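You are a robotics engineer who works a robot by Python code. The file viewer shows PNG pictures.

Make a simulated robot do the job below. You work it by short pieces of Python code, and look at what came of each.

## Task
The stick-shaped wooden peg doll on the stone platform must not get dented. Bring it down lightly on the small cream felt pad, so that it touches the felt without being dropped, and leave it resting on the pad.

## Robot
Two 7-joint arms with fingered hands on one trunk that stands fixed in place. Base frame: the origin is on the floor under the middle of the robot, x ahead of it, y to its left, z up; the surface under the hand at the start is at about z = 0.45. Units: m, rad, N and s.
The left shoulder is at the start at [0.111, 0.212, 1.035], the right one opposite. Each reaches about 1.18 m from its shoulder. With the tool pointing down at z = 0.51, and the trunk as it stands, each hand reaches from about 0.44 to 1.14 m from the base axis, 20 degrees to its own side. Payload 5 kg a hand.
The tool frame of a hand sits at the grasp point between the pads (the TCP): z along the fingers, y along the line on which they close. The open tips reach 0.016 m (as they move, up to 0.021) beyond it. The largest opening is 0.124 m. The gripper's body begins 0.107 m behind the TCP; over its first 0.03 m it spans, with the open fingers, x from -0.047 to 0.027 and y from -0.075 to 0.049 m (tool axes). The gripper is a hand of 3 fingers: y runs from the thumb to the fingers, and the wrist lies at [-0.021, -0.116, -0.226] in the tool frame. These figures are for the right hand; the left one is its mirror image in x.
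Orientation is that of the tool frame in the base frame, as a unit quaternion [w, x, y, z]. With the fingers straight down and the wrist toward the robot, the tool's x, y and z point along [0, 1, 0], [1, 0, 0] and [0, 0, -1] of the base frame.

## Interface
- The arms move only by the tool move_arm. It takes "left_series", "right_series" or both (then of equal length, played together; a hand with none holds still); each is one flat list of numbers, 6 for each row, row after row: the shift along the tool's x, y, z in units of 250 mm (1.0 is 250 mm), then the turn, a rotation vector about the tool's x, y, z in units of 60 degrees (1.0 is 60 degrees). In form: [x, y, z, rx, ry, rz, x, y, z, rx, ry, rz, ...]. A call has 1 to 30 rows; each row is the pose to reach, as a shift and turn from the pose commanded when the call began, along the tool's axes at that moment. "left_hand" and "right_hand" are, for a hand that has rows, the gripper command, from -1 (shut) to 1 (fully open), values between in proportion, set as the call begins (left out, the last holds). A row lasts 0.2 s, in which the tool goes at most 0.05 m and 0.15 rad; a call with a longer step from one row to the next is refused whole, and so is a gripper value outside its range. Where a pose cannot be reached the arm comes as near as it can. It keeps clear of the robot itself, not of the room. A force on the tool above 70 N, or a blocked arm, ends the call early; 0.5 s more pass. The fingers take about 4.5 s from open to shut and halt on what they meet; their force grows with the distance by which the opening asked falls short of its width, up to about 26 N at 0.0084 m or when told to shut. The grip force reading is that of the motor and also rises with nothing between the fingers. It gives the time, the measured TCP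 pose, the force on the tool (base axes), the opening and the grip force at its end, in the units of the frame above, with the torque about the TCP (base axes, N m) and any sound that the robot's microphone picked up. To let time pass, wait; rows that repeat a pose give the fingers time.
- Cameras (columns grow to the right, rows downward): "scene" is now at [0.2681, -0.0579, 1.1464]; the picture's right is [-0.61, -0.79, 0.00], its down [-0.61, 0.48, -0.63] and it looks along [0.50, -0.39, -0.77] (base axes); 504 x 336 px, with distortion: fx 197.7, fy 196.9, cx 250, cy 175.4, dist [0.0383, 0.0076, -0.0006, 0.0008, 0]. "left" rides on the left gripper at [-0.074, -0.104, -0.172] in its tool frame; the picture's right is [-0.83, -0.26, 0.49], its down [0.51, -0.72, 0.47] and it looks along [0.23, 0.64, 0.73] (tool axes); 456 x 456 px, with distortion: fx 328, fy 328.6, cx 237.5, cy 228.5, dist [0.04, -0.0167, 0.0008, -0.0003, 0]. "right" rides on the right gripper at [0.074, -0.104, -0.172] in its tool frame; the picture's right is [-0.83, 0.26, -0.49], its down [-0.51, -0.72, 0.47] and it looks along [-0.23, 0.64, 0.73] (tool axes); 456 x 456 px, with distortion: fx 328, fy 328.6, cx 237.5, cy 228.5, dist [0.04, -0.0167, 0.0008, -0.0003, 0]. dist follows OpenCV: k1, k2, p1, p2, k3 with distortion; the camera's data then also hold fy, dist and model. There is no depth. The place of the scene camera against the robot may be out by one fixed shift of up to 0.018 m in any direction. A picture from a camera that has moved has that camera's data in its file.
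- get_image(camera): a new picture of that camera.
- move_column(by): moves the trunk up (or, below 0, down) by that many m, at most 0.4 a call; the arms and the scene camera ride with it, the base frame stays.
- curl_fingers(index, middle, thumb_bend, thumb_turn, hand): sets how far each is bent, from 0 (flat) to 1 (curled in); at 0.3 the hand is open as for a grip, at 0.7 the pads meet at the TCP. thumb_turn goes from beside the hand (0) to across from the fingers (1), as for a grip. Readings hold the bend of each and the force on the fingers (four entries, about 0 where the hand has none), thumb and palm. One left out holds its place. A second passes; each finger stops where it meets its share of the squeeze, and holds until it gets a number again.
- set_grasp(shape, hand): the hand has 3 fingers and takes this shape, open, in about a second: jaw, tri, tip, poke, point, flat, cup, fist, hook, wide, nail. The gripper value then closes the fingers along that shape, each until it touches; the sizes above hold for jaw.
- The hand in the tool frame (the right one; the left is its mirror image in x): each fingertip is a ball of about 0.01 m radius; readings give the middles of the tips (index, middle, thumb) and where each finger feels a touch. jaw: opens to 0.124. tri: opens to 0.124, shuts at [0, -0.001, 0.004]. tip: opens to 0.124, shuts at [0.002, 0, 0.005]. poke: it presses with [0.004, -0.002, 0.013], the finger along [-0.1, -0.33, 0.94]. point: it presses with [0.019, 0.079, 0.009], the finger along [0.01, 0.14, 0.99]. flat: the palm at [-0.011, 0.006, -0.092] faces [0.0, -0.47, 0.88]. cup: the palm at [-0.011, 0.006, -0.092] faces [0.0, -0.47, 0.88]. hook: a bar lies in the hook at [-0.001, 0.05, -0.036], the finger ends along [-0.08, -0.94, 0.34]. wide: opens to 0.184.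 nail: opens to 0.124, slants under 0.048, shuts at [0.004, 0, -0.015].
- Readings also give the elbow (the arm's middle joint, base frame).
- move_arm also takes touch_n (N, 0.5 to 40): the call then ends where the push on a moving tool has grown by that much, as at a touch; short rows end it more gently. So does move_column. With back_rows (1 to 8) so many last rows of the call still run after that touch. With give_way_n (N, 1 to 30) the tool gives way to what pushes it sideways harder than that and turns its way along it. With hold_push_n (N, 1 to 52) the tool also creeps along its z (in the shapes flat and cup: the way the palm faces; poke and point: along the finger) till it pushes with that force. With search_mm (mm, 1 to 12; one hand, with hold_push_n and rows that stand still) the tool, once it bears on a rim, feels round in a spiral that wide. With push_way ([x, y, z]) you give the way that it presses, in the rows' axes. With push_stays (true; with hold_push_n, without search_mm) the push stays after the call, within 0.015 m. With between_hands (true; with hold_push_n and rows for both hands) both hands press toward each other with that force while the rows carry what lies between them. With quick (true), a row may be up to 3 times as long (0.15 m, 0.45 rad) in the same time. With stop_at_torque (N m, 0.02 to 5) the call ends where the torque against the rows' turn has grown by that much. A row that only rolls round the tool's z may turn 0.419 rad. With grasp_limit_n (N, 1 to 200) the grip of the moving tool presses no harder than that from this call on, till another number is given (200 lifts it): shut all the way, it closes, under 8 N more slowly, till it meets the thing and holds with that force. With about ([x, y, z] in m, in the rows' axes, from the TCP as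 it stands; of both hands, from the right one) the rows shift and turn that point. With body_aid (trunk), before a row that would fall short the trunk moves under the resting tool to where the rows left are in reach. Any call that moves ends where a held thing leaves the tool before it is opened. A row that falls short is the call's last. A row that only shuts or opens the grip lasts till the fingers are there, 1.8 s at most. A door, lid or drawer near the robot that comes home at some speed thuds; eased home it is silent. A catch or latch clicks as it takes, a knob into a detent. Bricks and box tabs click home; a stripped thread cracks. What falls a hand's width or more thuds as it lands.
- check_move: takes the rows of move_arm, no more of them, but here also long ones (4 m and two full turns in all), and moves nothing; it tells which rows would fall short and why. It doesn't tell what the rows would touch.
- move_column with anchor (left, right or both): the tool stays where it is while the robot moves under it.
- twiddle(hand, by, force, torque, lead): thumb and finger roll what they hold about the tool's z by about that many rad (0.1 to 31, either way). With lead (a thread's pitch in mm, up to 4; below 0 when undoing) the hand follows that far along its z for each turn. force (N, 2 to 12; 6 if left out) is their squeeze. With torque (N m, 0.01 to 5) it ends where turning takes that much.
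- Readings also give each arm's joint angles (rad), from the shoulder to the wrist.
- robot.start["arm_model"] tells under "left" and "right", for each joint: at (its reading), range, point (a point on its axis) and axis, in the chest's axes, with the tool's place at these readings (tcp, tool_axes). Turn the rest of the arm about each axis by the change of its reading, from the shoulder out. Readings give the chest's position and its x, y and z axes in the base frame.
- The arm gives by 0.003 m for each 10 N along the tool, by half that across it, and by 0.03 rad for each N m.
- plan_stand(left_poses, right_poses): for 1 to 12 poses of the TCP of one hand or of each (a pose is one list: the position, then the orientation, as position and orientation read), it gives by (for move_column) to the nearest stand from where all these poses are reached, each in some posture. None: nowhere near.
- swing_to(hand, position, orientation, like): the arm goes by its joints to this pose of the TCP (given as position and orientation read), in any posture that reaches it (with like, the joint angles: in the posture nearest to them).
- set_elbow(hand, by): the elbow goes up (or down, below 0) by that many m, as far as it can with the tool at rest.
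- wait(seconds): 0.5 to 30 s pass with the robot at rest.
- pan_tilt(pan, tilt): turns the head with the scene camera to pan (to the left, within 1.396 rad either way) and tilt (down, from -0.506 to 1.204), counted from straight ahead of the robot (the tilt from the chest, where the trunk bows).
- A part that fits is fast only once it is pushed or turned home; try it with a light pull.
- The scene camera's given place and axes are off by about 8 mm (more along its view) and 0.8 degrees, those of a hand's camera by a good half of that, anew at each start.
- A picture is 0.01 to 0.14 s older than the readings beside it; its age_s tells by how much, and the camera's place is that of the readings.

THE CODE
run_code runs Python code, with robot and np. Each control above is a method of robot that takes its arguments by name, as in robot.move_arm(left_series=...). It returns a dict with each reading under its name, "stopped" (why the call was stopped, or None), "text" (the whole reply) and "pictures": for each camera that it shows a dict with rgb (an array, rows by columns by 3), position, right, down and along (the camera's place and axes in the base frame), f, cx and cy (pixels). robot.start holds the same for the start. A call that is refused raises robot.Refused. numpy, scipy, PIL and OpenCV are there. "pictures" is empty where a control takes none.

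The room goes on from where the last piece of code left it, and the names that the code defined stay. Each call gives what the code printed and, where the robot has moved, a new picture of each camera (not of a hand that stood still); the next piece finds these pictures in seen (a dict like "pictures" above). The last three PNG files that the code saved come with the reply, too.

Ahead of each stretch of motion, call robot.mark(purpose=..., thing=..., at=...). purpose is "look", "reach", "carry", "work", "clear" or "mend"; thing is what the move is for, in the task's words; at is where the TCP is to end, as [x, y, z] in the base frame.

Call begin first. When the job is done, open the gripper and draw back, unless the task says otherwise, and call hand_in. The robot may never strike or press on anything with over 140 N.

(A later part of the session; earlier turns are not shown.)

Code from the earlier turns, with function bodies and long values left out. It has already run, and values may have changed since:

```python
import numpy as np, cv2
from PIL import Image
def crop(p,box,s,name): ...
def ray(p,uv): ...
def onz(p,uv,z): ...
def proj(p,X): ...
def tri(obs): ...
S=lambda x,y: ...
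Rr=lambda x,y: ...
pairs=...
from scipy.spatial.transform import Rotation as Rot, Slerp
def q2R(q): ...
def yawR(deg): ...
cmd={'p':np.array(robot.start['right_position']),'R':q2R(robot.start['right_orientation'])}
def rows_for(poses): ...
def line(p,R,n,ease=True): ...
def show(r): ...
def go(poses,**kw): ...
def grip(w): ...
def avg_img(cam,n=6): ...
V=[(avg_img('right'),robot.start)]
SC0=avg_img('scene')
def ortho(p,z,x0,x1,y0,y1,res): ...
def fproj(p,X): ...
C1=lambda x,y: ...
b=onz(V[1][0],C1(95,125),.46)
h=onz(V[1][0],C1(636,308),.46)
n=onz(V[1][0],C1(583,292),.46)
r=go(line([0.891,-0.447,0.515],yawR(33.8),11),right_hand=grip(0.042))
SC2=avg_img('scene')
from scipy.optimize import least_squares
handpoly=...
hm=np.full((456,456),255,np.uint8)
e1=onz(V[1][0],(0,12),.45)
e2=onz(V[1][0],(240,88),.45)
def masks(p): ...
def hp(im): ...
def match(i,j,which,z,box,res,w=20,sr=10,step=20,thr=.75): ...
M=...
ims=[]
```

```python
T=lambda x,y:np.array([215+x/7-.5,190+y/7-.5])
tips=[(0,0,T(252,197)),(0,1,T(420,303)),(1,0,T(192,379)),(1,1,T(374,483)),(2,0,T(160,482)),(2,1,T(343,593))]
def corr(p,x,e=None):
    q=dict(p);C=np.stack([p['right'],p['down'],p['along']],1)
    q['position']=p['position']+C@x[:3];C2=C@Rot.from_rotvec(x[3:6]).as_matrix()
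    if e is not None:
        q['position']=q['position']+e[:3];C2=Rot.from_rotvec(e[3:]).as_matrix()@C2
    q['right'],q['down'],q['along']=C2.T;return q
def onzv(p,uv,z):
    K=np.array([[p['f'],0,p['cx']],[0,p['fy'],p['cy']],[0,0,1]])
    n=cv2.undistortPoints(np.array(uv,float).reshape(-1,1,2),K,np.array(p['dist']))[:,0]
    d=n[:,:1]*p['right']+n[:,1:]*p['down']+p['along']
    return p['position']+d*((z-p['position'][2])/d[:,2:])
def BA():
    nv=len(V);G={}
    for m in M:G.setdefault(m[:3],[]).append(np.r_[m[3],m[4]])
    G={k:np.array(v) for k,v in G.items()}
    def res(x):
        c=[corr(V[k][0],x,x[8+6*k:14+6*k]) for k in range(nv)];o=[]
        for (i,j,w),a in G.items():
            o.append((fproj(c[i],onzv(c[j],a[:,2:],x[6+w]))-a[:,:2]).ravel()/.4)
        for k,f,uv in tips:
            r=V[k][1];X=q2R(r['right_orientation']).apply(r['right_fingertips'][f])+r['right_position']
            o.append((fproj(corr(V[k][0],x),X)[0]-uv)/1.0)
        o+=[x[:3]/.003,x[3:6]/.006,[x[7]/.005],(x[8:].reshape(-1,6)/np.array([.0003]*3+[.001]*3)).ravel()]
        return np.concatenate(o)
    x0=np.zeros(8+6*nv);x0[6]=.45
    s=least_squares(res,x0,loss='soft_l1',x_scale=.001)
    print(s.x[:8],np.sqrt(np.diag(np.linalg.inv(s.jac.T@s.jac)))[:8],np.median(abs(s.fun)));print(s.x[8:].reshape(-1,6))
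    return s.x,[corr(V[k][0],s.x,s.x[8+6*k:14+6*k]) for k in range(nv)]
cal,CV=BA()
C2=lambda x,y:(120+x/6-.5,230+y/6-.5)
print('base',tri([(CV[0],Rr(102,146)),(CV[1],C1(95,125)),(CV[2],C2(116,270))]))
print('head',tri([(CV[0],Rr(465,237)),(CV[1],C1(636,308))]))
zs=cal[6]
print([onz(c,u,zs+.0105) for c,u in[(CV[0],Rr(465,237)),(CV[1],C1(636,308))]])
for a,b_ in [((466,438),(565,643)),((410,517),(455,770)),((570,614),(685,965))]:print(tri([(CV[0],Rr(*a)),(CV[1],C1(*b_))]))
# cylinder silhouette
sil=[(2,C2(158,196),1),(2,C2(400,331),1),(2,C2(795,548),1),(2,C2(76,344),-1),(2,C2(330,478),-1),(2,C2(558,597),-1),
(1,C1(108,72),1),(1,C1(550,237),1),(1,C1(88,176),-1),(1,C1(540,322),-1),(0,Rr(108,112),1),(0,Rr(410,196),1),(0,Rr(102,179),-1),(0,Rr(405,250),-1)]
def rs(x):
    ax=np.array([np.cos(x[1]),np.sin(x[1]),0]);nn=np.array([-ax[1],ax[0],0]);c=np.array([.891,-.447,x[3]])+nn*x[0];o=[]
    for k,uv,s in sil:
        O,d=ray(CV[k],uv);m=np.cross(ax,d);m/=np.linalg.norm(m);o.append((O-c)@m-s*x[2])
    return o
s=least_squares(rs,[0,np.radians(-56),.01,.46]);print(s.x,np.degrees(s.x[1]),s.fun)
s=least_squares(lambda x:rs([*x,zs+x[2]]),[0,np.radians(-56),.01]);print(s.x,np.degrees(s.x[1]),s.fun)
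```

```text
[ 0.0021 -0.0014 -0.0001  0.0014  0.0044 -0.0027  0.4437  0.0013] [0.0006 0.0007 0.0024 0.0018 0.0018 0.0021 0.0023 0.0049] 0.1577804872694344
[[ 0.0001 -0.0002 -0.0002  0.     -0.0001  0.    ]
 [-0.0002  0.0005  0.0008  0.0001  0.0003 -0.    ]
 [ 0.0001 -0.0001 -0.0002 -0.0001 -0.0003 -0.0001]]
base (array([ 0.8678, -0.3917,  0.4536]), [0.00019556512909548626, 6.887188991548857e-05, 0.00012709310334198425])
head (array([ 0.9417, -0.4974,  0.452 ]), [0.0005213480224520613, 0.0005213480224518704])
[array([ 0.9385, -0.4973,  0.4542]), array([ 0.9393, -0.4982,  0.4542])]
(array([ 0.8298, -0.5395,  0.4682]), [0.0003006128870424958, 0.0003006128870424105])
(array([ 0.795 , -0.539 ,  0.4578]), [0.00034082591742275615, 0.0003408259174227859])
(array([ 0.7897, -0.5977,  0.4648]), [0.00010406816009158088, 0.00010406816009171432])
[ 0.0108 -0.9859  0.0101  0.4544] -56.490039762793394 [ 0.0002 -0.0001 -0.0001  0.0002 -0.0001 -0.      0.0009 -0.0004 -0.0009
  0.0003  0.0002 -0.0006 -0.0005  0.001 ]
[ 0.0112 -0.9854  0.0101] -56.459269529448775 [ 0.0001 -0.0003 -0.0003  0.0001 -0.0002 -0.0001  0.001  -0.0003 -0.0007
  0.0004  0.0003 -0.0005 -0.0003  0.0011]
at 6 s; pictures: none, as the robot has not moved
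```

```python
robot.mark(purpose='reach',thing='wooden peg doll',at=[0.903,-0.445,0.460])
r=go(line([0.903,-0.4452,0.478],yawR(33.5),5),right_hand=grip(0.038))
show(r)
V.append((avg_img('right'),r))
crop(V[-1][0],(120,200,290,370),6,'a.png')
SC3=avg_img('scene');crop(SC3,(210,115,260,165),18,'b.png')
```

```text
stopped None
time_s 7.6
right_position [0.9024, -0.4465, 0.4768]
right_orientation [-0.003, 0.474, 0.88, 0.002]
right_force [0.9, -0.2, 0.5]
right_wrist_torque [0.0, 0.0, 0.0]
right_opening 0.0378
right_gripper_force 0.1
right_shape jaw
right_bend [0.58, 0.57, 0.57, 1.0]
right_finger forces [0.0, 0.1, 0.0, 0.0, 0.1, 0.0]
right_fingertips [[0.0083, 0.0287, 0.0047], [-0.0145, 0.0287, 0.0042], [0.0003, -0.0283, 0.0035]]
right_joint angles [-1.143, 2.307, 1.175, 0.99, 2.374, -0.48, -0.922]
right_elbow [0.4424, -0.5463, 0.9357]
at 8 s; pictures: scene, right, a.png, b.png
```

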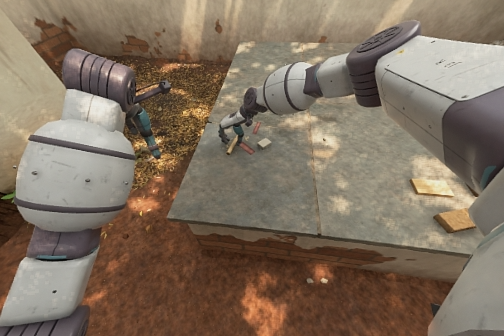

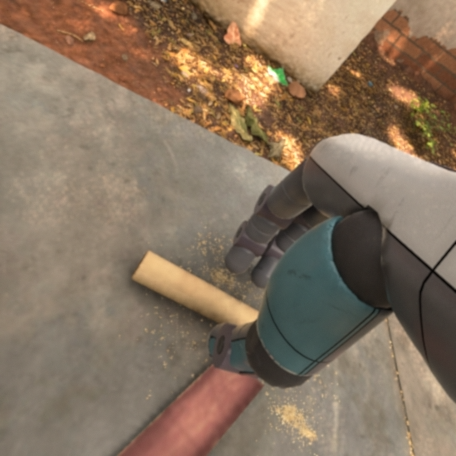

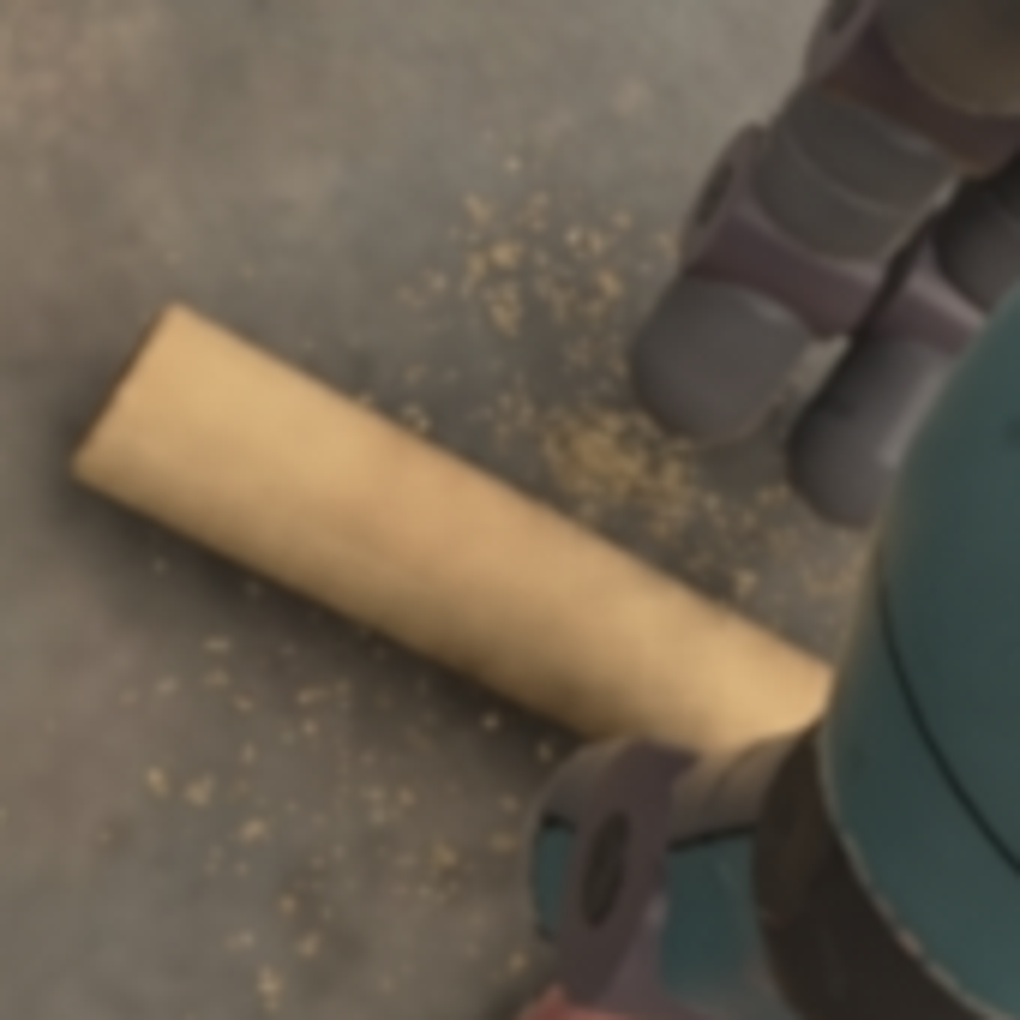

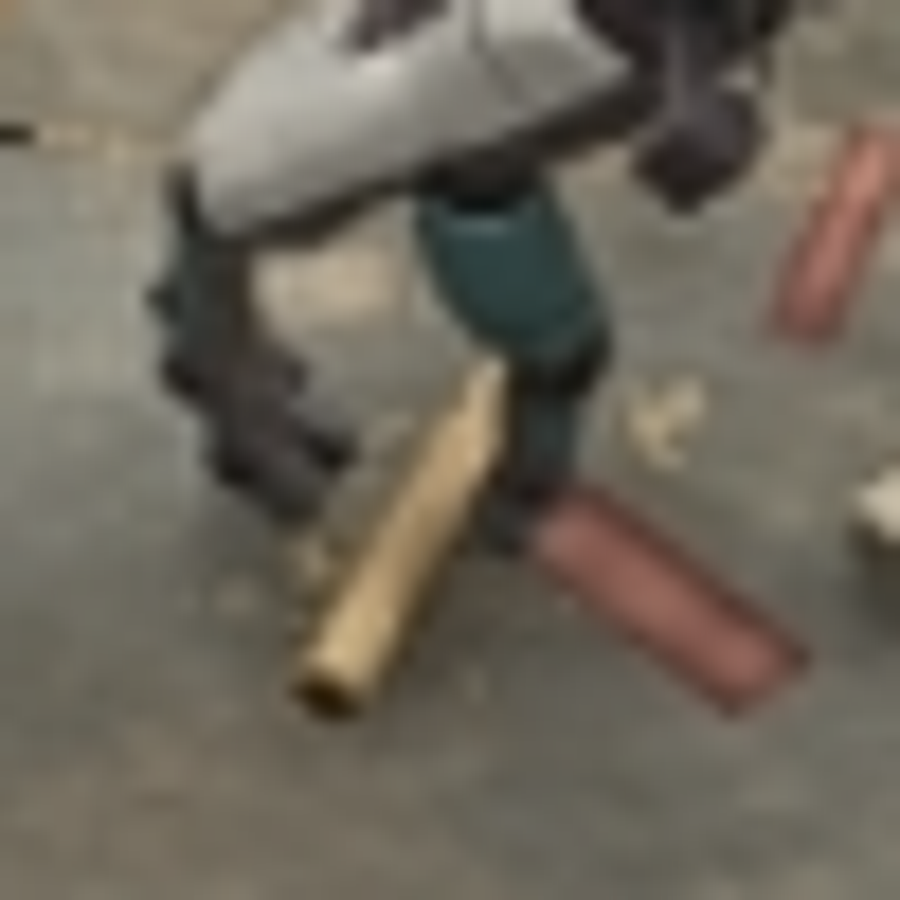

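```python
C3=lambda x,y:np.array((120+x/6-.5,200+y/6-.5))
tips+=[(3,0,C3(706,368)),(3,1,C3(860,458))]
M=[]
for i,j in[(0,1),(1,2),(0,2),(1,3),(2,3),(0,3)]:
    m=match(i,j,0,.446,(.5,1.15,-.8,-.15),.001 if i<2 else .0007,w=20 if i<2 else 14);f=match(i,j,1,0,(.9,2.2,-.7,.5),.003)
    print(i,j,len(m),len(f));M+=m+f
cal,CV=BA();zs=cal[6]
print('base',tri([(CV[0],Rr(102,146)),(CV[1],C1(95,125)),(CV[2],C2(116,270)),(CV[3],C3(122,385))]))
sil+=[(3,C3(174,300),1),(3,C3(825,668),1),(3,C3(72,470),-1),(3,C3(590,742),-1)]
s=least_squares(rs,[0,np.radians(-56),.01,.46]);print(s.x,np.degrees(s.x[1]),s.fun)
s=least_squares(lambda x:rs([*x,zs+x[2]]),[0,np.radians(-56),.01]);print(s.x,np.degrees(s.x[1]),s.fun)
```

```text
0 1 118 7
1 2 19 21
0 2 20 0
1 3 16 22
2 3 90 89
0 3 14 0
[ 0.0012 -0.0019 -0.0015  0.0002  0.0068 -0.0007  0.4458 -0.0001] [0.0006 0.0007 0.0025 0.0018 0.0016 0.0021 0.0023 0.0043] 0.19572884134746005
[[ 0.0001 -0.0001 -0.0002  0.0001 -0.0003 -0.    ]
 [-0.0002  0.0002  0.0011 -0.0004  0.0001 -0.0001]
 [ 0.0003 -0.0007  0.0001 -0.0012 -0.0009 -0.    ]
 [-0.0002  0.0003 -0.0005  0.0013  0.0013  0.    ]]
base (array([ 0.867 , -0.3924,  0.4554]), [0.0003466115248859213, 4.600902837390609e-05, 0.00012427550412870002, 0.00034438467770265337])
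[ 0.0094 -0.9908  0.01    0.4564] -56.76736953861138 [ 0.0001 -0.0002 -0.      0.     -0.0001  0.      0.0008 -0.0003 -0.001
  0.0004  0.0001 -0.0005 -0.0006  0.001   0.0005 -0.0005  0.0002 -0.    ]
[ 0.0097 -0.9903  0.0101] -56.74016275476568 [-0.     -0.0003 -0.0001 -0.     -0.0002 -0.      0.0009 -0.0002 -0.0008
  0.0005  0.0002 -0.0004 -0.0004  0.0012  0.0004 -0.0006  0.0002 -0.0001]
at 8 s; pictures: none, as the robot has not moved
```

```python
Rg=yawR(33.4)
r=go([(np.array([0.903,-0.4452,z]),Rg) for z in (0.474,0.470,0.467,0.465,0.4635,0.4625,0.4615)],touch_n=2.0)
show(r);print(r['text'][:300])
V.append((avg_img('right'),r))
crop(V[-1][0],(120,180,290,350),6,'a.png')
SC4=avg_img('scene');crop(SC4,(210,115,260,165),18,'b.png')
```

```text
stopped stopped in row 5 (right hand): the force on the tool changed by as much as was asked; the commanded pose now lies on the row's line, as far along as the tool got
time_s 9.2
right_position [0.9027, -0.4455, 0.4671]
right_orientation [-0.002, 0.474, 0.881, 0.002]
right_force [-0.7, 0.0, 1.2]
right_wrist_torque [0.02, -0.02, -0.03]
right_opening 0.0374
right_gripper_force 0.0
right_shape jaw
right_bend [0.58, 0.57, 0.57, 1.0]
right_finger forces [0.9, 0.0, 0.0, 0.0, 0.1, 0.0]
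right_fingertips [[0.0082, 0.0279, 0.0055], [-0.0145, 0.0287, 0.0042], [0.0003, -0.0283, 0.0035]]
right_touch [[0.0127, 0.03, 0.0173], None, None]
right_joint angles [-1.168, 2.318, 1.194, 0.969, 2.382, -0.476, -0.942]
right_elbow [0.4475, -0.5412, 0.9272]
time_s: 9.2
left_position: [0.8258, -0.106, 0.7228]
left_orientation: [0.001, 0.707, 0.707, 0.0]
left_force: [0.2, -0.2, 1.6]
left_wrist_torque: [-0.01, -0.01, -0.01]
left_opening: 0.1238
left_gripper_force: 0.1
left_shape: jaw
left_bend: [0.3, 0.3, 0.3, 0.97]
left_finger forces: [0.0, 0.0, 0.0, 0.0
at 9 s; pictures: scene, right, a.png, b.png
```

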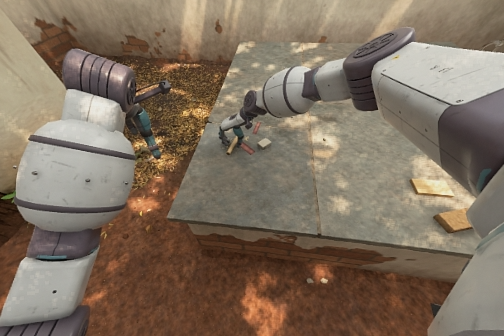

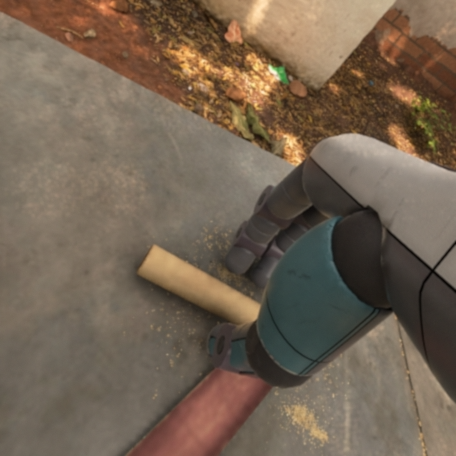

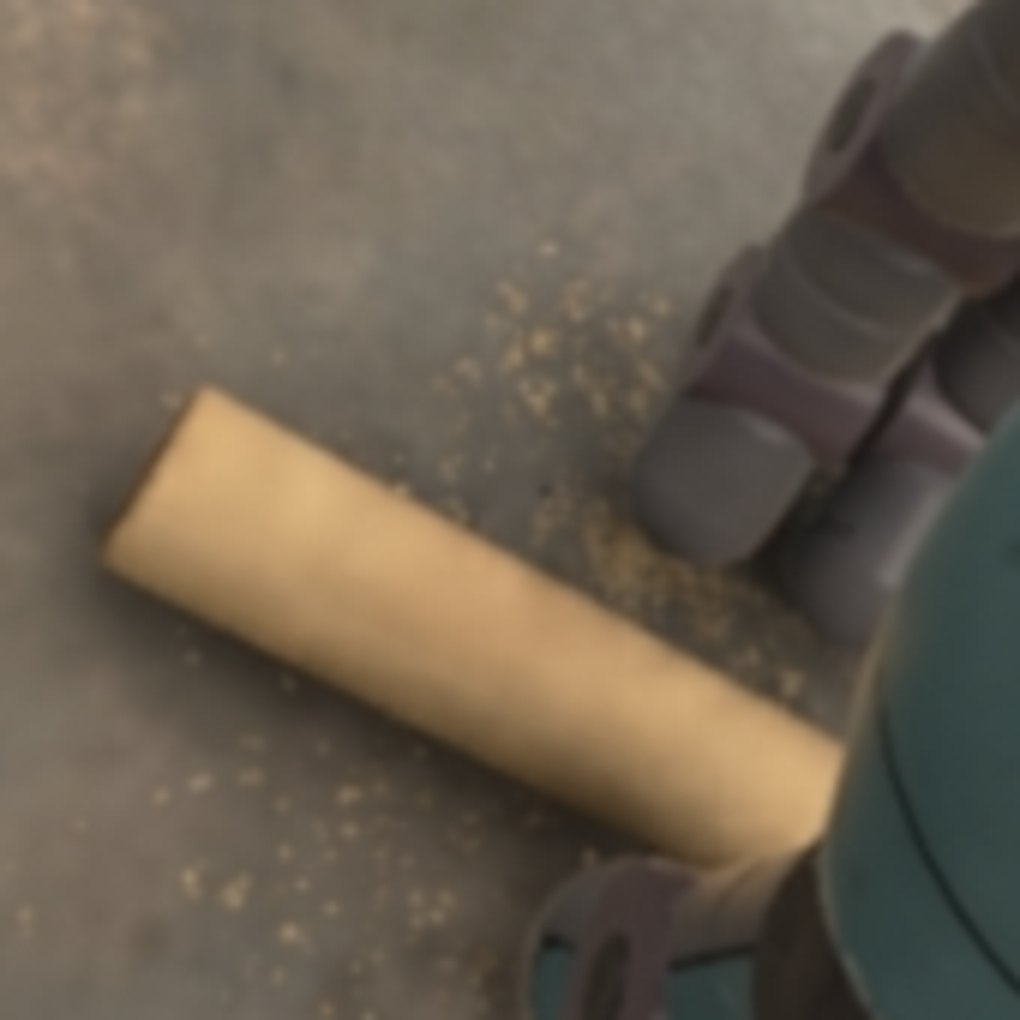

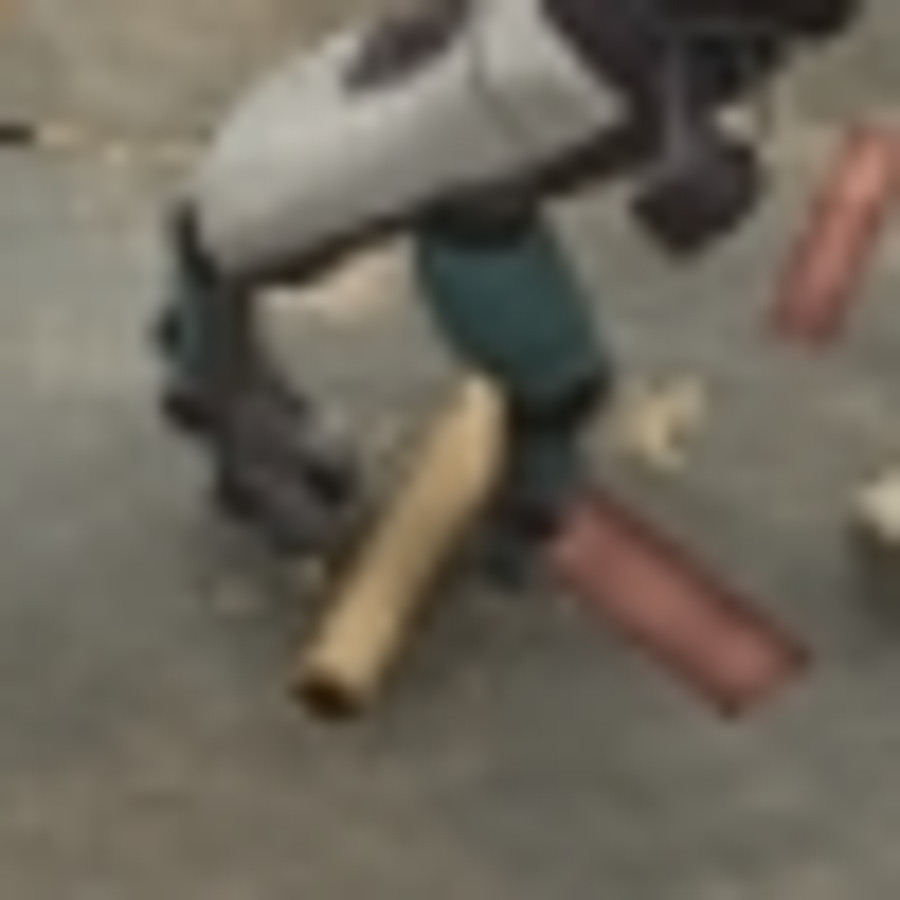

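```python
import inspect
def BA(zp=None,extra=None):
    nv=len(V);G={}
    for m in M:G.setdefault(m[:3],[]).append(np.r_[m[3],m[4]])
    G={k:np.array(v) for k,v in G.items()}
    def res(x):
        c=[corr(V[k][0],x,x[8+6*k:14+6*k]) for k in range(nv)];o=[]
        for (i,j,w),a in G.items():
            o.append((fproj(c[i],onzv(c[j],a[:,2:],x[6+w]))-a[:,:2]).ravel()/.4)
        for k,f,uv in tips:
            r=V[k][1];X=q2R(r['right_orientation']).apply(r['right_fingertips'][f])+r['right_position']
            o.append((fproj(corr(V[k][0],x),X)[0]-uv)/2.0)
        o+=[x[:3]/.003,x[3:6]/.006,[x[7]/.005],(x[8:].reshape(-1,6)/np.array([.0003]*3+[.0015]*3)).ravel()]
        if zp: o.append([(x[6]-zp)/.0007])
        return np.concatenate(o)
    x0=np.zeros(8+6*nv);x0[6]=.45
    s=least_squares(res,x0,loss='soft_l1',x_scale=.001)
    print(s.x[:8],np.sqrt(np.diag(np.linalg.inv(s.jac.T@s.jac)))[:8],np.median(abs(s.fun)),s.cost)
    return s.x,[corr(V[k][0],s.x,s.x[8+6*k:14+6*k]) for k in range(nv)]
for i,j in[(1,4),(2,4)]:
    m=match(i,j,0,.446,(.5,1.15,-.8,-.15),.001 if i<2 else .0007,w=20 if i<2 else 14);f=match(i,j,1,0,(.9,2.2,-.7,.5),.003);M+=m+f
C4=lambda x,y:np.array((120+x/6-.5,180+y/6-.5))
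sil+=[(4,C4(205,384),1),(4,C4(836,745),1),(4,C4(100,560),-1),(4,C4(700,868),-1)]
for zp in (None,.4495):
    cal,CV=BA(zp);zs=cal[6]
    B,e=tri([(CV[0],Rr(102,146)),(CV[1],C1(95,125)),(CV[2],C2(116,270)),(CV[3],C3(122,385)),(CV[4],C4(151,472))])
    print(B,np.array(e),Rg.inv().apply(B-r['right_position']))
    s=least_squares(rs,[0,np.radians(-56),.01,.46]);print(s.x,np.degrees(s.x[1]))
    print(Rg.inv().apply(np.array([.891,-.447,s.x[3]])+s.x[0]*np.array([.835,.55,0])-r['right_position']))
    print('head',Rg.inv().apply(onz(CV[1],C1(636,308),zs+.01)-r['right_position']))
```

```text
[ 0.0015 -0.0019 -0.0011 -0.0001  0.0058 -0.0014  0.4452 -0.0008] [0.0007 0.0008 0.0025 0.0018 0.0015 0.0022 0.0023 0.0041] 0.20422911891706974 85.48480821876952
[ 0.8671 -0.3921  0.4548] [0.0004 0.0001 0.0001 0.0003 0.0003] [ 0.0641 -0.0003  0.0123]
[ 0.0098 -0.9905  0.01    0.4557] -56.75384693391752
[ 0.0052 -0.0008  0.0114]
head [-0.0644  0.0007  0.0119]
[ 0.0011 -0.0028 -0.0053 -0.0022  0.0068  0.0006  0.4492  0.001 ] [0.0007 0.0006 0.0011 0.0014 0.0015 0.0019 0.0008 0.004 ] 0.206289599254319 86.69562837302259
[ 0.8641 -0.3923  0.4588] [0.0004 0.0001 0.0001 0.0003 0.0003] [ 0.0657 -0.0029  0.0083]
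[ 0.007  -0.9937  0.01    0.4597] -56.93304392872093
[ 0.0052 -0.0036  0.0074]
head [-0.0625 -0.0023  0.0079]
at 9 s; pictures: none, as the robot has not moved
```

```python
cmd['R']=Rg;cmd['p']=np.array([0.903,-0.4452,0.4672])
pg=cmd['p']+Rg.apply([0,-0.003,-0.0008])
robot.mark(purpose='reach',thing='wooden peg doll',at=[float(x) for x in pg])
r=go([(pg,Rg)]*8,right_hand=-1,grasp_limit_n=5)
show(r)
V.append((avg_img('right'),r))
crop(V[-1][0],(120,180,290,350),6,'a.png')
```

```text
stopped None
time_s 10.8
right_position [0.9, -0.4481, 0.4667]
right_orientation [-0.003, 0.474, 0.881, 0.001]
right_force [0.7, 0.3, -0.3]
right_mean force [0.09, -0.01, 0.43]
right_wrist_torque [0.01, 0.02, 0.0]
right_opening 0.0155
right_gripper_force 4.8
right_shape jaw
right_bend [0.66, 0.66, 0.64, 1.0]
right_finger forces [3.1, 1.8, 0.0, 0.0, 4.9, 0.1]
right_fingertips [[0.008, 0.016, 0.0058], [-0.0151, 0.0158, 0.0046], [0.0001, -0.0182, 0.003]]
right_touch [[0.0079, 0.0082, 0.0069], [-0.0147, 0.0077, 0.0066], [0.0003, -0.0116, 0.0043]]
right_joint angles [-1.166, 2.309, 1.19, 0.979, 2.379, -0.475, -0.939]
right_elbow [0.4412, -0.5425, 0.9279]
at 11 s; pictures: scene, right, a.png
```

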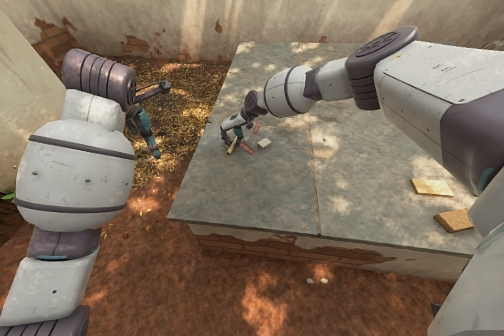

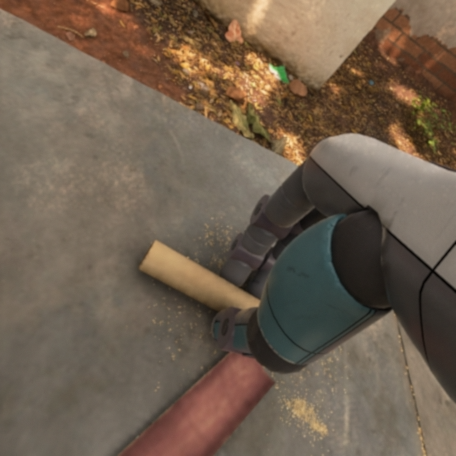

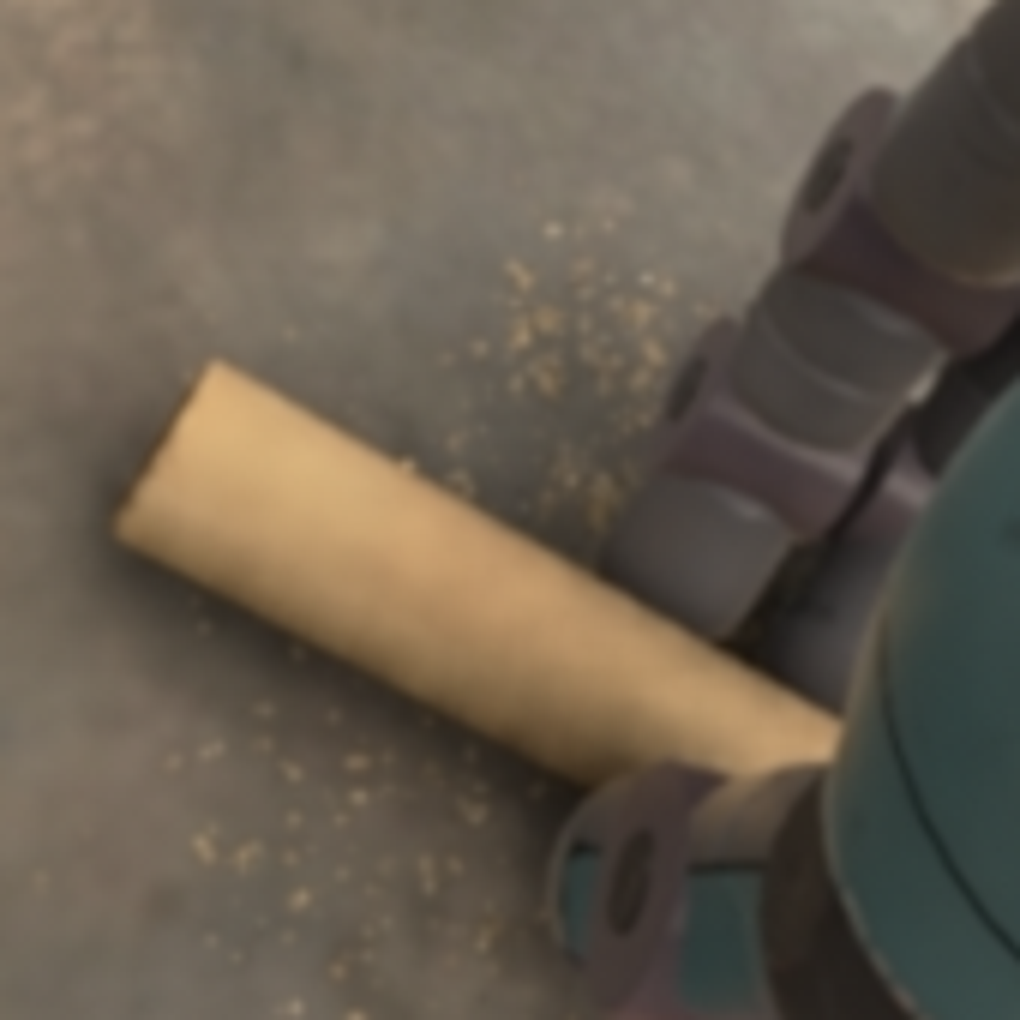

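```python
# calibrate the scene camera from flat marks
obs=[]
for sa,rb in [((368,367),(552,405)),((333,392),(440,320)),((458,497),(202,565)),((502,467),(334,662))]:
    obs.append((S(*sa),onz(CV[1],C1(*rb),zs)))
for k in('s1','s2','s3','s4'):obs.append((pairs[k][0],onz(CV[0],pairs[k][1],zs)))
obs.append((S(232,484),B))
def rsc(x):
    c=corr(SC0,x);o=[(fproj(c,X)[0]-uv)/.4 for uv,X in obs]
    for k,uv in[(0,(1085/3-.5,435/3-.5)),(2,(205+35.3-.5,95+44.2-.5))]:
        r_=V[k][1];X=q2R(r_['right_orientation']).apply(r_['right_fingertips'][2])+r_['right_position'];o.append((fproj(c,X)[0]-uv)/.8)
    return np.concatenate(o+[x[:3]/.012,x[3:]/.012])
s=least_squares(rsc,np.zeros(6));xs=s.x;print(xs,s.fun);CS=corr(SC0,xs)
def boxpts(cx,cy,lx,ly,hh,yaw=0):
    Rz=Rot.from_euler('z',yaw);return np.array([Rz.apply([sx*lx/2,sy*ly/2,z])+[cx,cy,zs] for z in(0,hh) for sx,sy in[(-1,-1),(1,-1),(1,1),(-1,1)]])
def overlay(c,pts,size=600,half=None):
    uv=fproj(c,pts);m=uv.mean(0);half=half or int(np.ptp(uv,axis=0).max()*.75)
    x0,y0=int(m[0]-half),int(m[1]-half);sc=size/(2*half)
    im=np.array(Image.fromarray(c['rgb']).crop((x0,y0,x0+2*half,y0+2*half)).resize((size,size),Image.BICUBIC))
    q=((uv+.5-[x0,y0])*sc).round().astype(int)
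    for a,b_ in[(0,1),(1,2),(2,3),(3,0),(4,5),(5,6),(6,7),(7,4),(0,4),(1,5),(2,6),(3,7)]:cv2.line(im,tuple(map(int,q[a])),tuple(map(int,q[b_])),(255,0,0),1)
    return im
for c in [(565,643),(455,770),(685,965)]: print(onz(CV[1],C1(*c),zs+.02))
for c in [(422,818),(650,998)]: print(onz(CV[1],C1(*c),zs))
for k in 'ABCD':print(tri([(CS,pairs['pad'+k][0]),(CV[0],pairs['pad'+k][1])]))
pts=boxpts(.808,-.567,.043,.057,.02)
Image.fromarray(np.hstack([overlay(c,pts) for c in(CS,CV[0],CV[1])])).save('a.png')
```

```text
[ 0.0036  0.012   0.0175 -0.0073 -0.0021 -0.001 ] [ 1.6313 -0.3423 -1.5281  0.6946 -0.6401  0.2558  0.5567 -0.0667 -0.4901
 -1.2934 -0.6575  0.8182 -0.2705  0.7506  0.1783 -0.6616  1.211  -0.0896
 -0.2899  0.2005  0.3608 -0.169   0.3032  1.0021  1.4592 -0.6043 -0.1713
 -0.0869]
[ 0.8291 -0.5391  0.4692]
[ 0.7865 -0.5392  0.4692]
[ 0.7859 -0.5973  0.4692]
[ 0.787  -0.5402  0.4492]
[ 0.7887 -0.5985  0.4492]
(array([ 0.8275, -0.5397,  0.4699]), [0.0008924509054018455, 0.0008924509054018833])
(array([ 0.8306, -0.5962,  0.4702]), [2.2740869159276526e-05, 2.27408691592973e-05])
(array([ 0.7898, -0.5969,  0.4676]), [0.0011863390685451166, 0.0011863390685450856])
(array([ 0.7855, -0.5396,  0.47  ]), [0.0007856141093898849, 0.0007856141093898796])
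at 11 s; pictures: a.png
```

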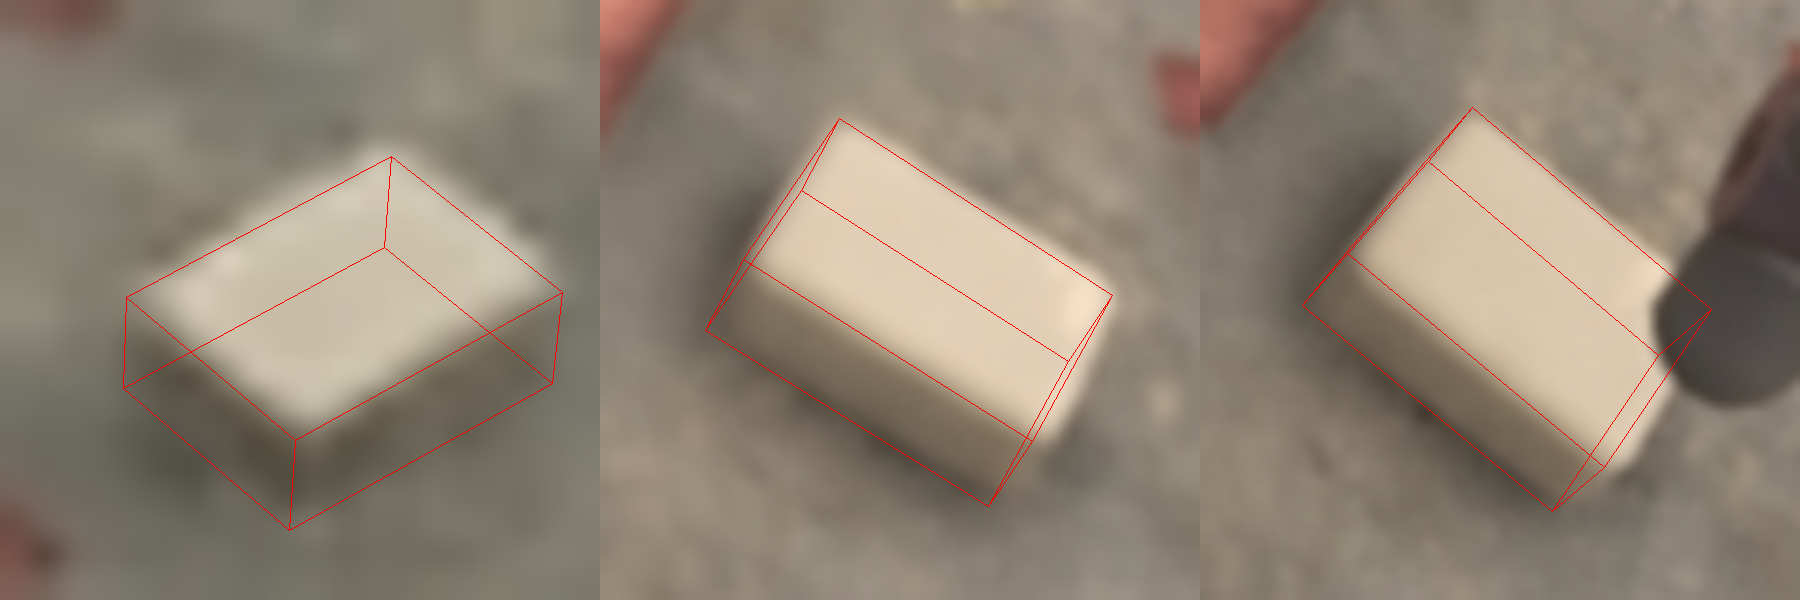

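```python
Rp=yawR(0);pp=np.array([0.8103,-0.5675,0.506])
robot.mark(purpose='carry',thing='wooden peg doll',at=[0.8103,-0.5675,0.488])
p0=cmd['p'].copy();c1=p0+[0,0,.085];c2=pp+[0,0,.055];sl=Slerp([0,1],Rot.concatenate([cmd['R'],Rp]))
poses=[];N=18
for i in range(1,N+1):
    t=i/N;s_=t*t*(3-2*t)*.7+.3*t
    p=(1-s_)**3*p0+3*s_*(1-s_)**2*c1+3*s_*s_*(1-s_)*c2+s_**3*pp
    poses.append((p,sl(min(1,s_*s_*(3-2*s_)))))
r=go(poses);show(r)
V.append((avg_img('right'),r))
crop(V[-1][0],(120,180,290,350),6,'a.png')
crop(V[-1][0],(120,220,350,450),4,'b.png')
SC6=avg_img('scene');crop(SC6,(240,112,290,162),18,'c.png')
```

```text
stopped None
time_s 14.8
right_position [0.8083, -0.5685, 0.5053]
right_orientation [-0.001, 0.706, 0.708, -0.002]
right_force [-1.1, 0.1, -0.2]
right_wrist_torque [0.0, -0.02, 0.04]
right_opening 0.0142
right_gripper_force 4.7
right_shape jaw
right_bend [0.66, 0.66, 0.65, 1.0]
right_finger forces [2.8, 1.7, 0.1, 0.0, 4.7, 0.0]
right_fingertips [[0.008, 0.016, 0.0058], [-0.0151, 0.0158, 0.0046], [-0.0004, -0.0194, 0.0036]]
right_touch [[0.0078, 0.0097, 0.0069], [-0.0158, 0.0077, 0.0067], [-0.0002, -0.0116, 0.0054]]
right_joint angles [-0.627, 2.299, 0.236, 1.367, 2.232, 0.061, 0.038]
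right_elbow [0.4329, -0.5634, 1.0888]
at 15 s; pictures: scene, right, a.png, b.png, c.png
```

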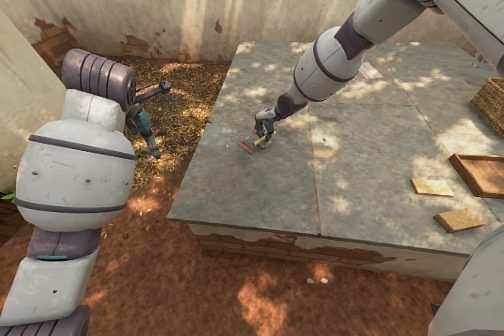

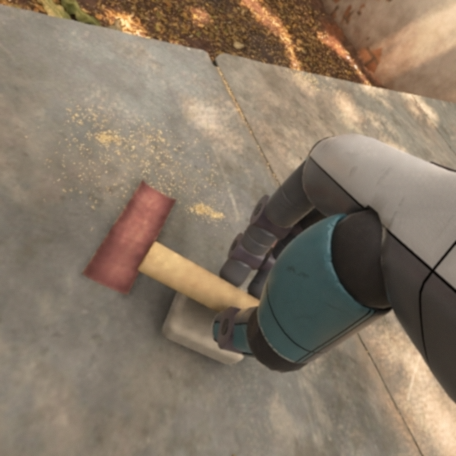

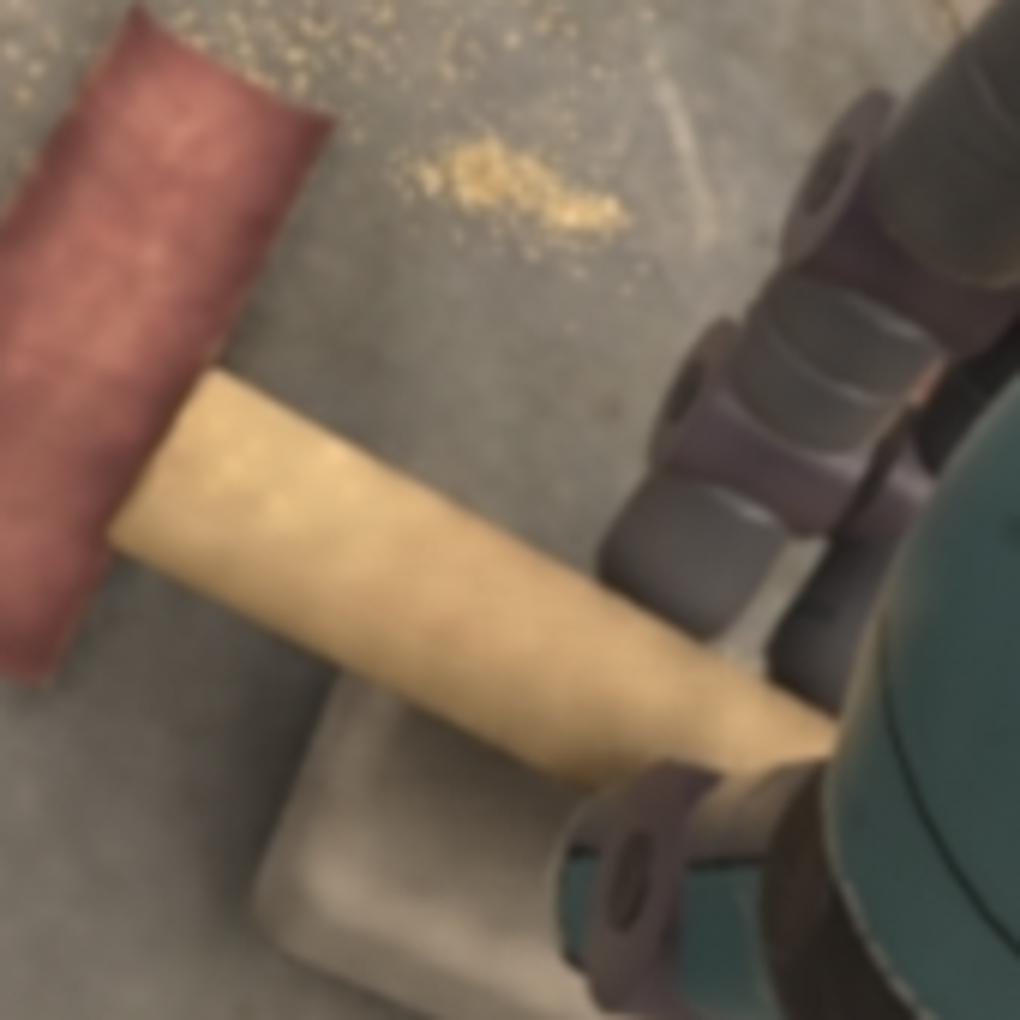

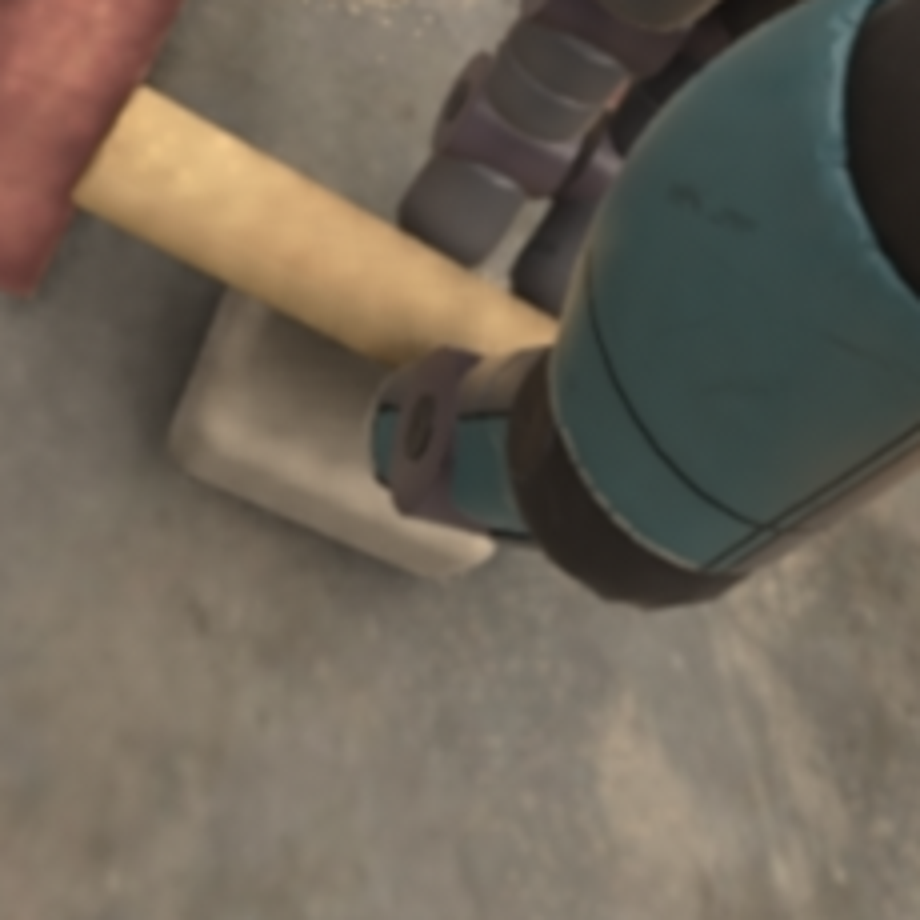

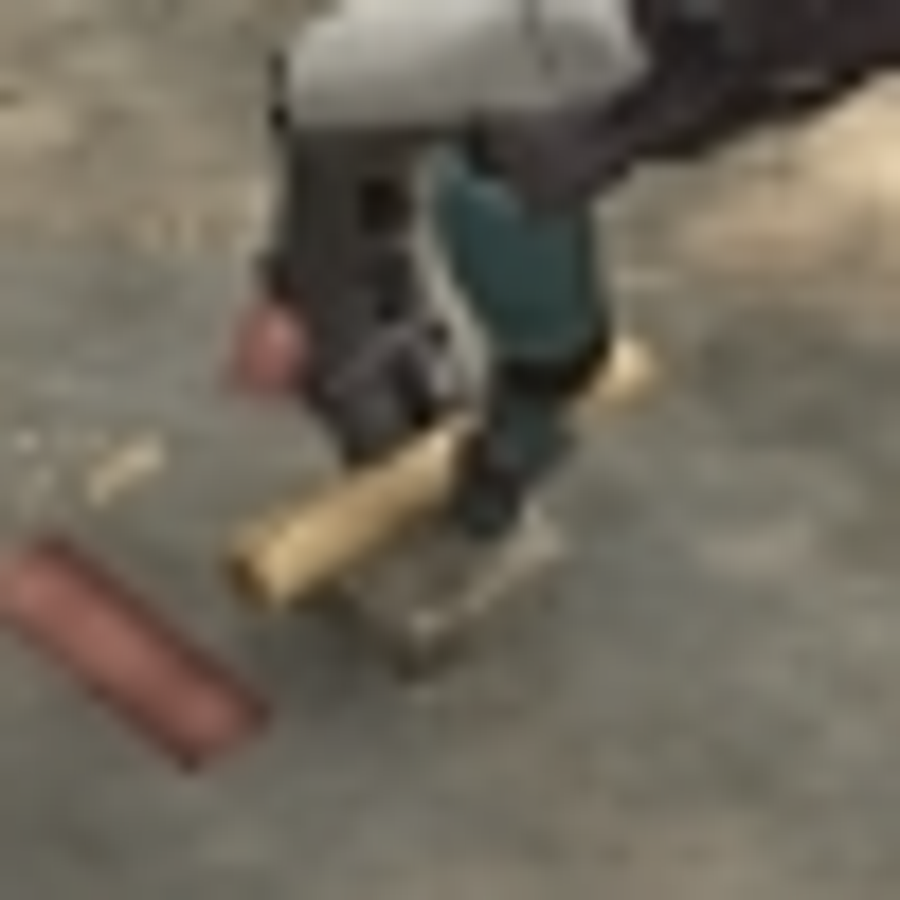

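```python
c6=corr(V[-1][0],cal)
pts=boxpts(.8085,-.568,.044,.059,.021)
Image.fromarray(np.hstack([overlay(c,pts) for c in(CV[0],CV[1],c6)])).save('a.png')
print([onz(c6,C4(*u),zs) for u in[(338,122),(137,0)]],obs[0][1],obs[1][1])
print(onz(c6,C4(160,450),.5053-.0073))
f=[robot.get_image(camera='right') for i in range(3)]
print(f[0].keys(),[x.get('right_force') for x in f])
```

```text
[array([ 0.8974, -0.504 ,  0.4492]), array([ 0.8974, -0.4704,  0.4492])] [ 0.9006 -0.5001  0.4492] [ 0.8977 -0.4682  0.4492]
[ 0.8072 -0.5027  0.498 ]
dict_keys(['stopped', 'text', 'taken', 'pictures']) [None, None, None]
at 15 s; pictures: a.png
```

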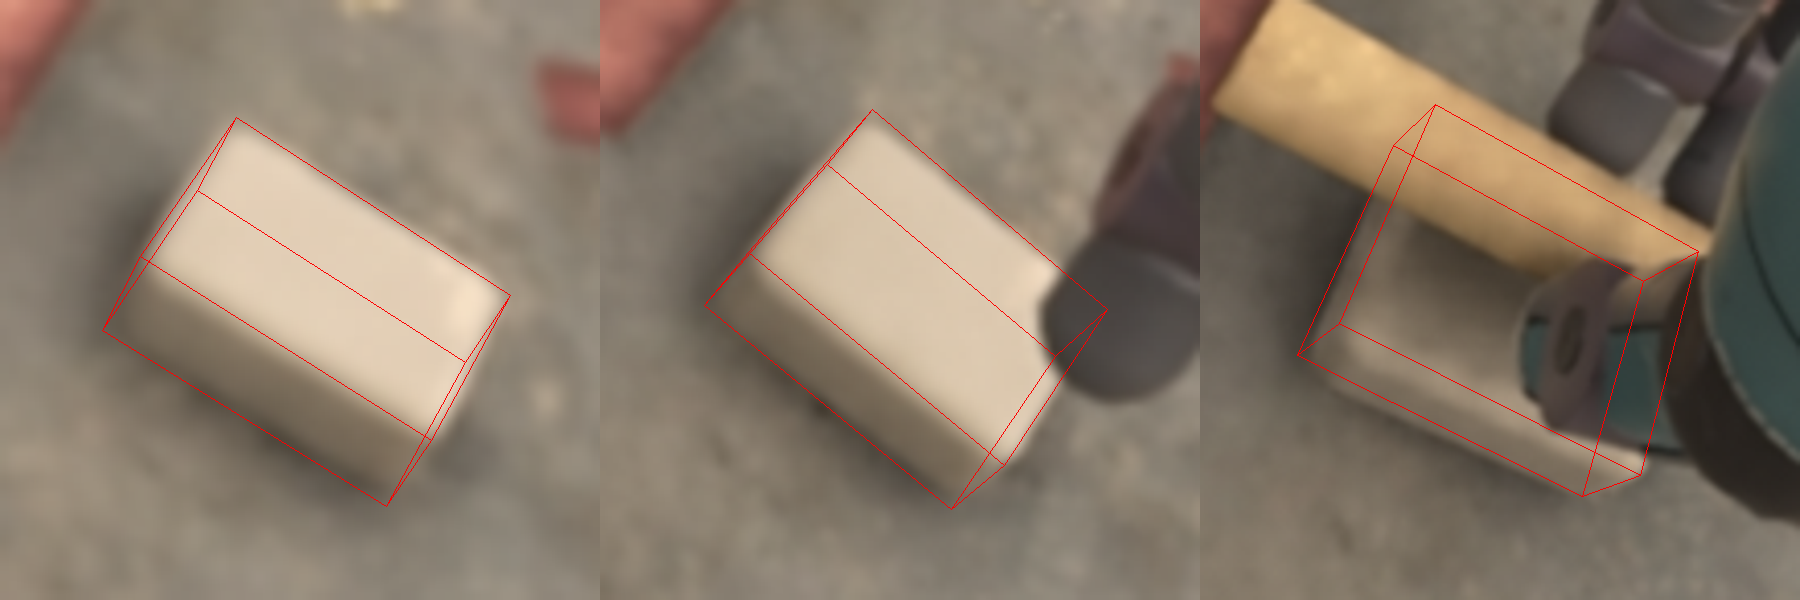

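```python
Rl=Rot.from_euler('xy',[0.35,-1.5],degrees=True)*Rp
sl=Slerp([0,1],Rot.concatenate([Rp,Rl]))
zl=[0.503,0.4995,0.497,0.495,0.494]+list(np.arange(0.4933,0.4825,-0.0005))
poses=[(np.array([0.810,-0.568,z]),sl(min(1,(i+1)/3))) for i,z in enumerate(zl)]
robot.mark(purpose='carry',thing='wooden peg doll onto the cream felt pad',at=[0.809,-0.569,0.487])
r=go(poses,touch_n=1.0);show(r)
V.append((avg_img('right'),r))
crop(V[-1][0],(120,200,290,370),6,'a.png')
SC7=avg_img('scene');crop(SC7,(240,112,290,162),18,'c.png')
```

```text
stopped stopped in row 9 (right hand): the force on the tool changed by as much as was asked; the commanded pose now lies on the row's line, as far along as the tool got
time_s 17.1
right_position [0.8092, -0.5696, 0.4919]
right_orientation [0.008, 0.706, 0.708, 0.01]
right_force [-0.1, 0.4, -0.4]
right_wrist_torque [-0.06, -0.01, 0.0]
right_opening 0.0142
right_gripper_force 4.9
right_shape jaw
right_bend [0.66, 0.66, 0.65, 1.0]
right_finger forces [3.0, 1.6, 0.0, 0.0, 5.0, 0.1]
right_fingertips [[0.008, 0.016, 0.0058], [-0.0151, 0.0158, 0.0046], [-0.0004, -0.0194, 0.0036]]
right_touch [[0.0079, 0.0087, 0.0077], [-0.0149, 0.0075, 0.0066], [0.0005, -0.011, 0.005]]
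right_joint angles [-0.663, 2.292, 0.253, 1.354, 2.222, 0.106, 0.04]
right_elbow [0.4324, -0.567, 1.0801]
at 17 s; pictures: scene, right, a.png, c.png
```

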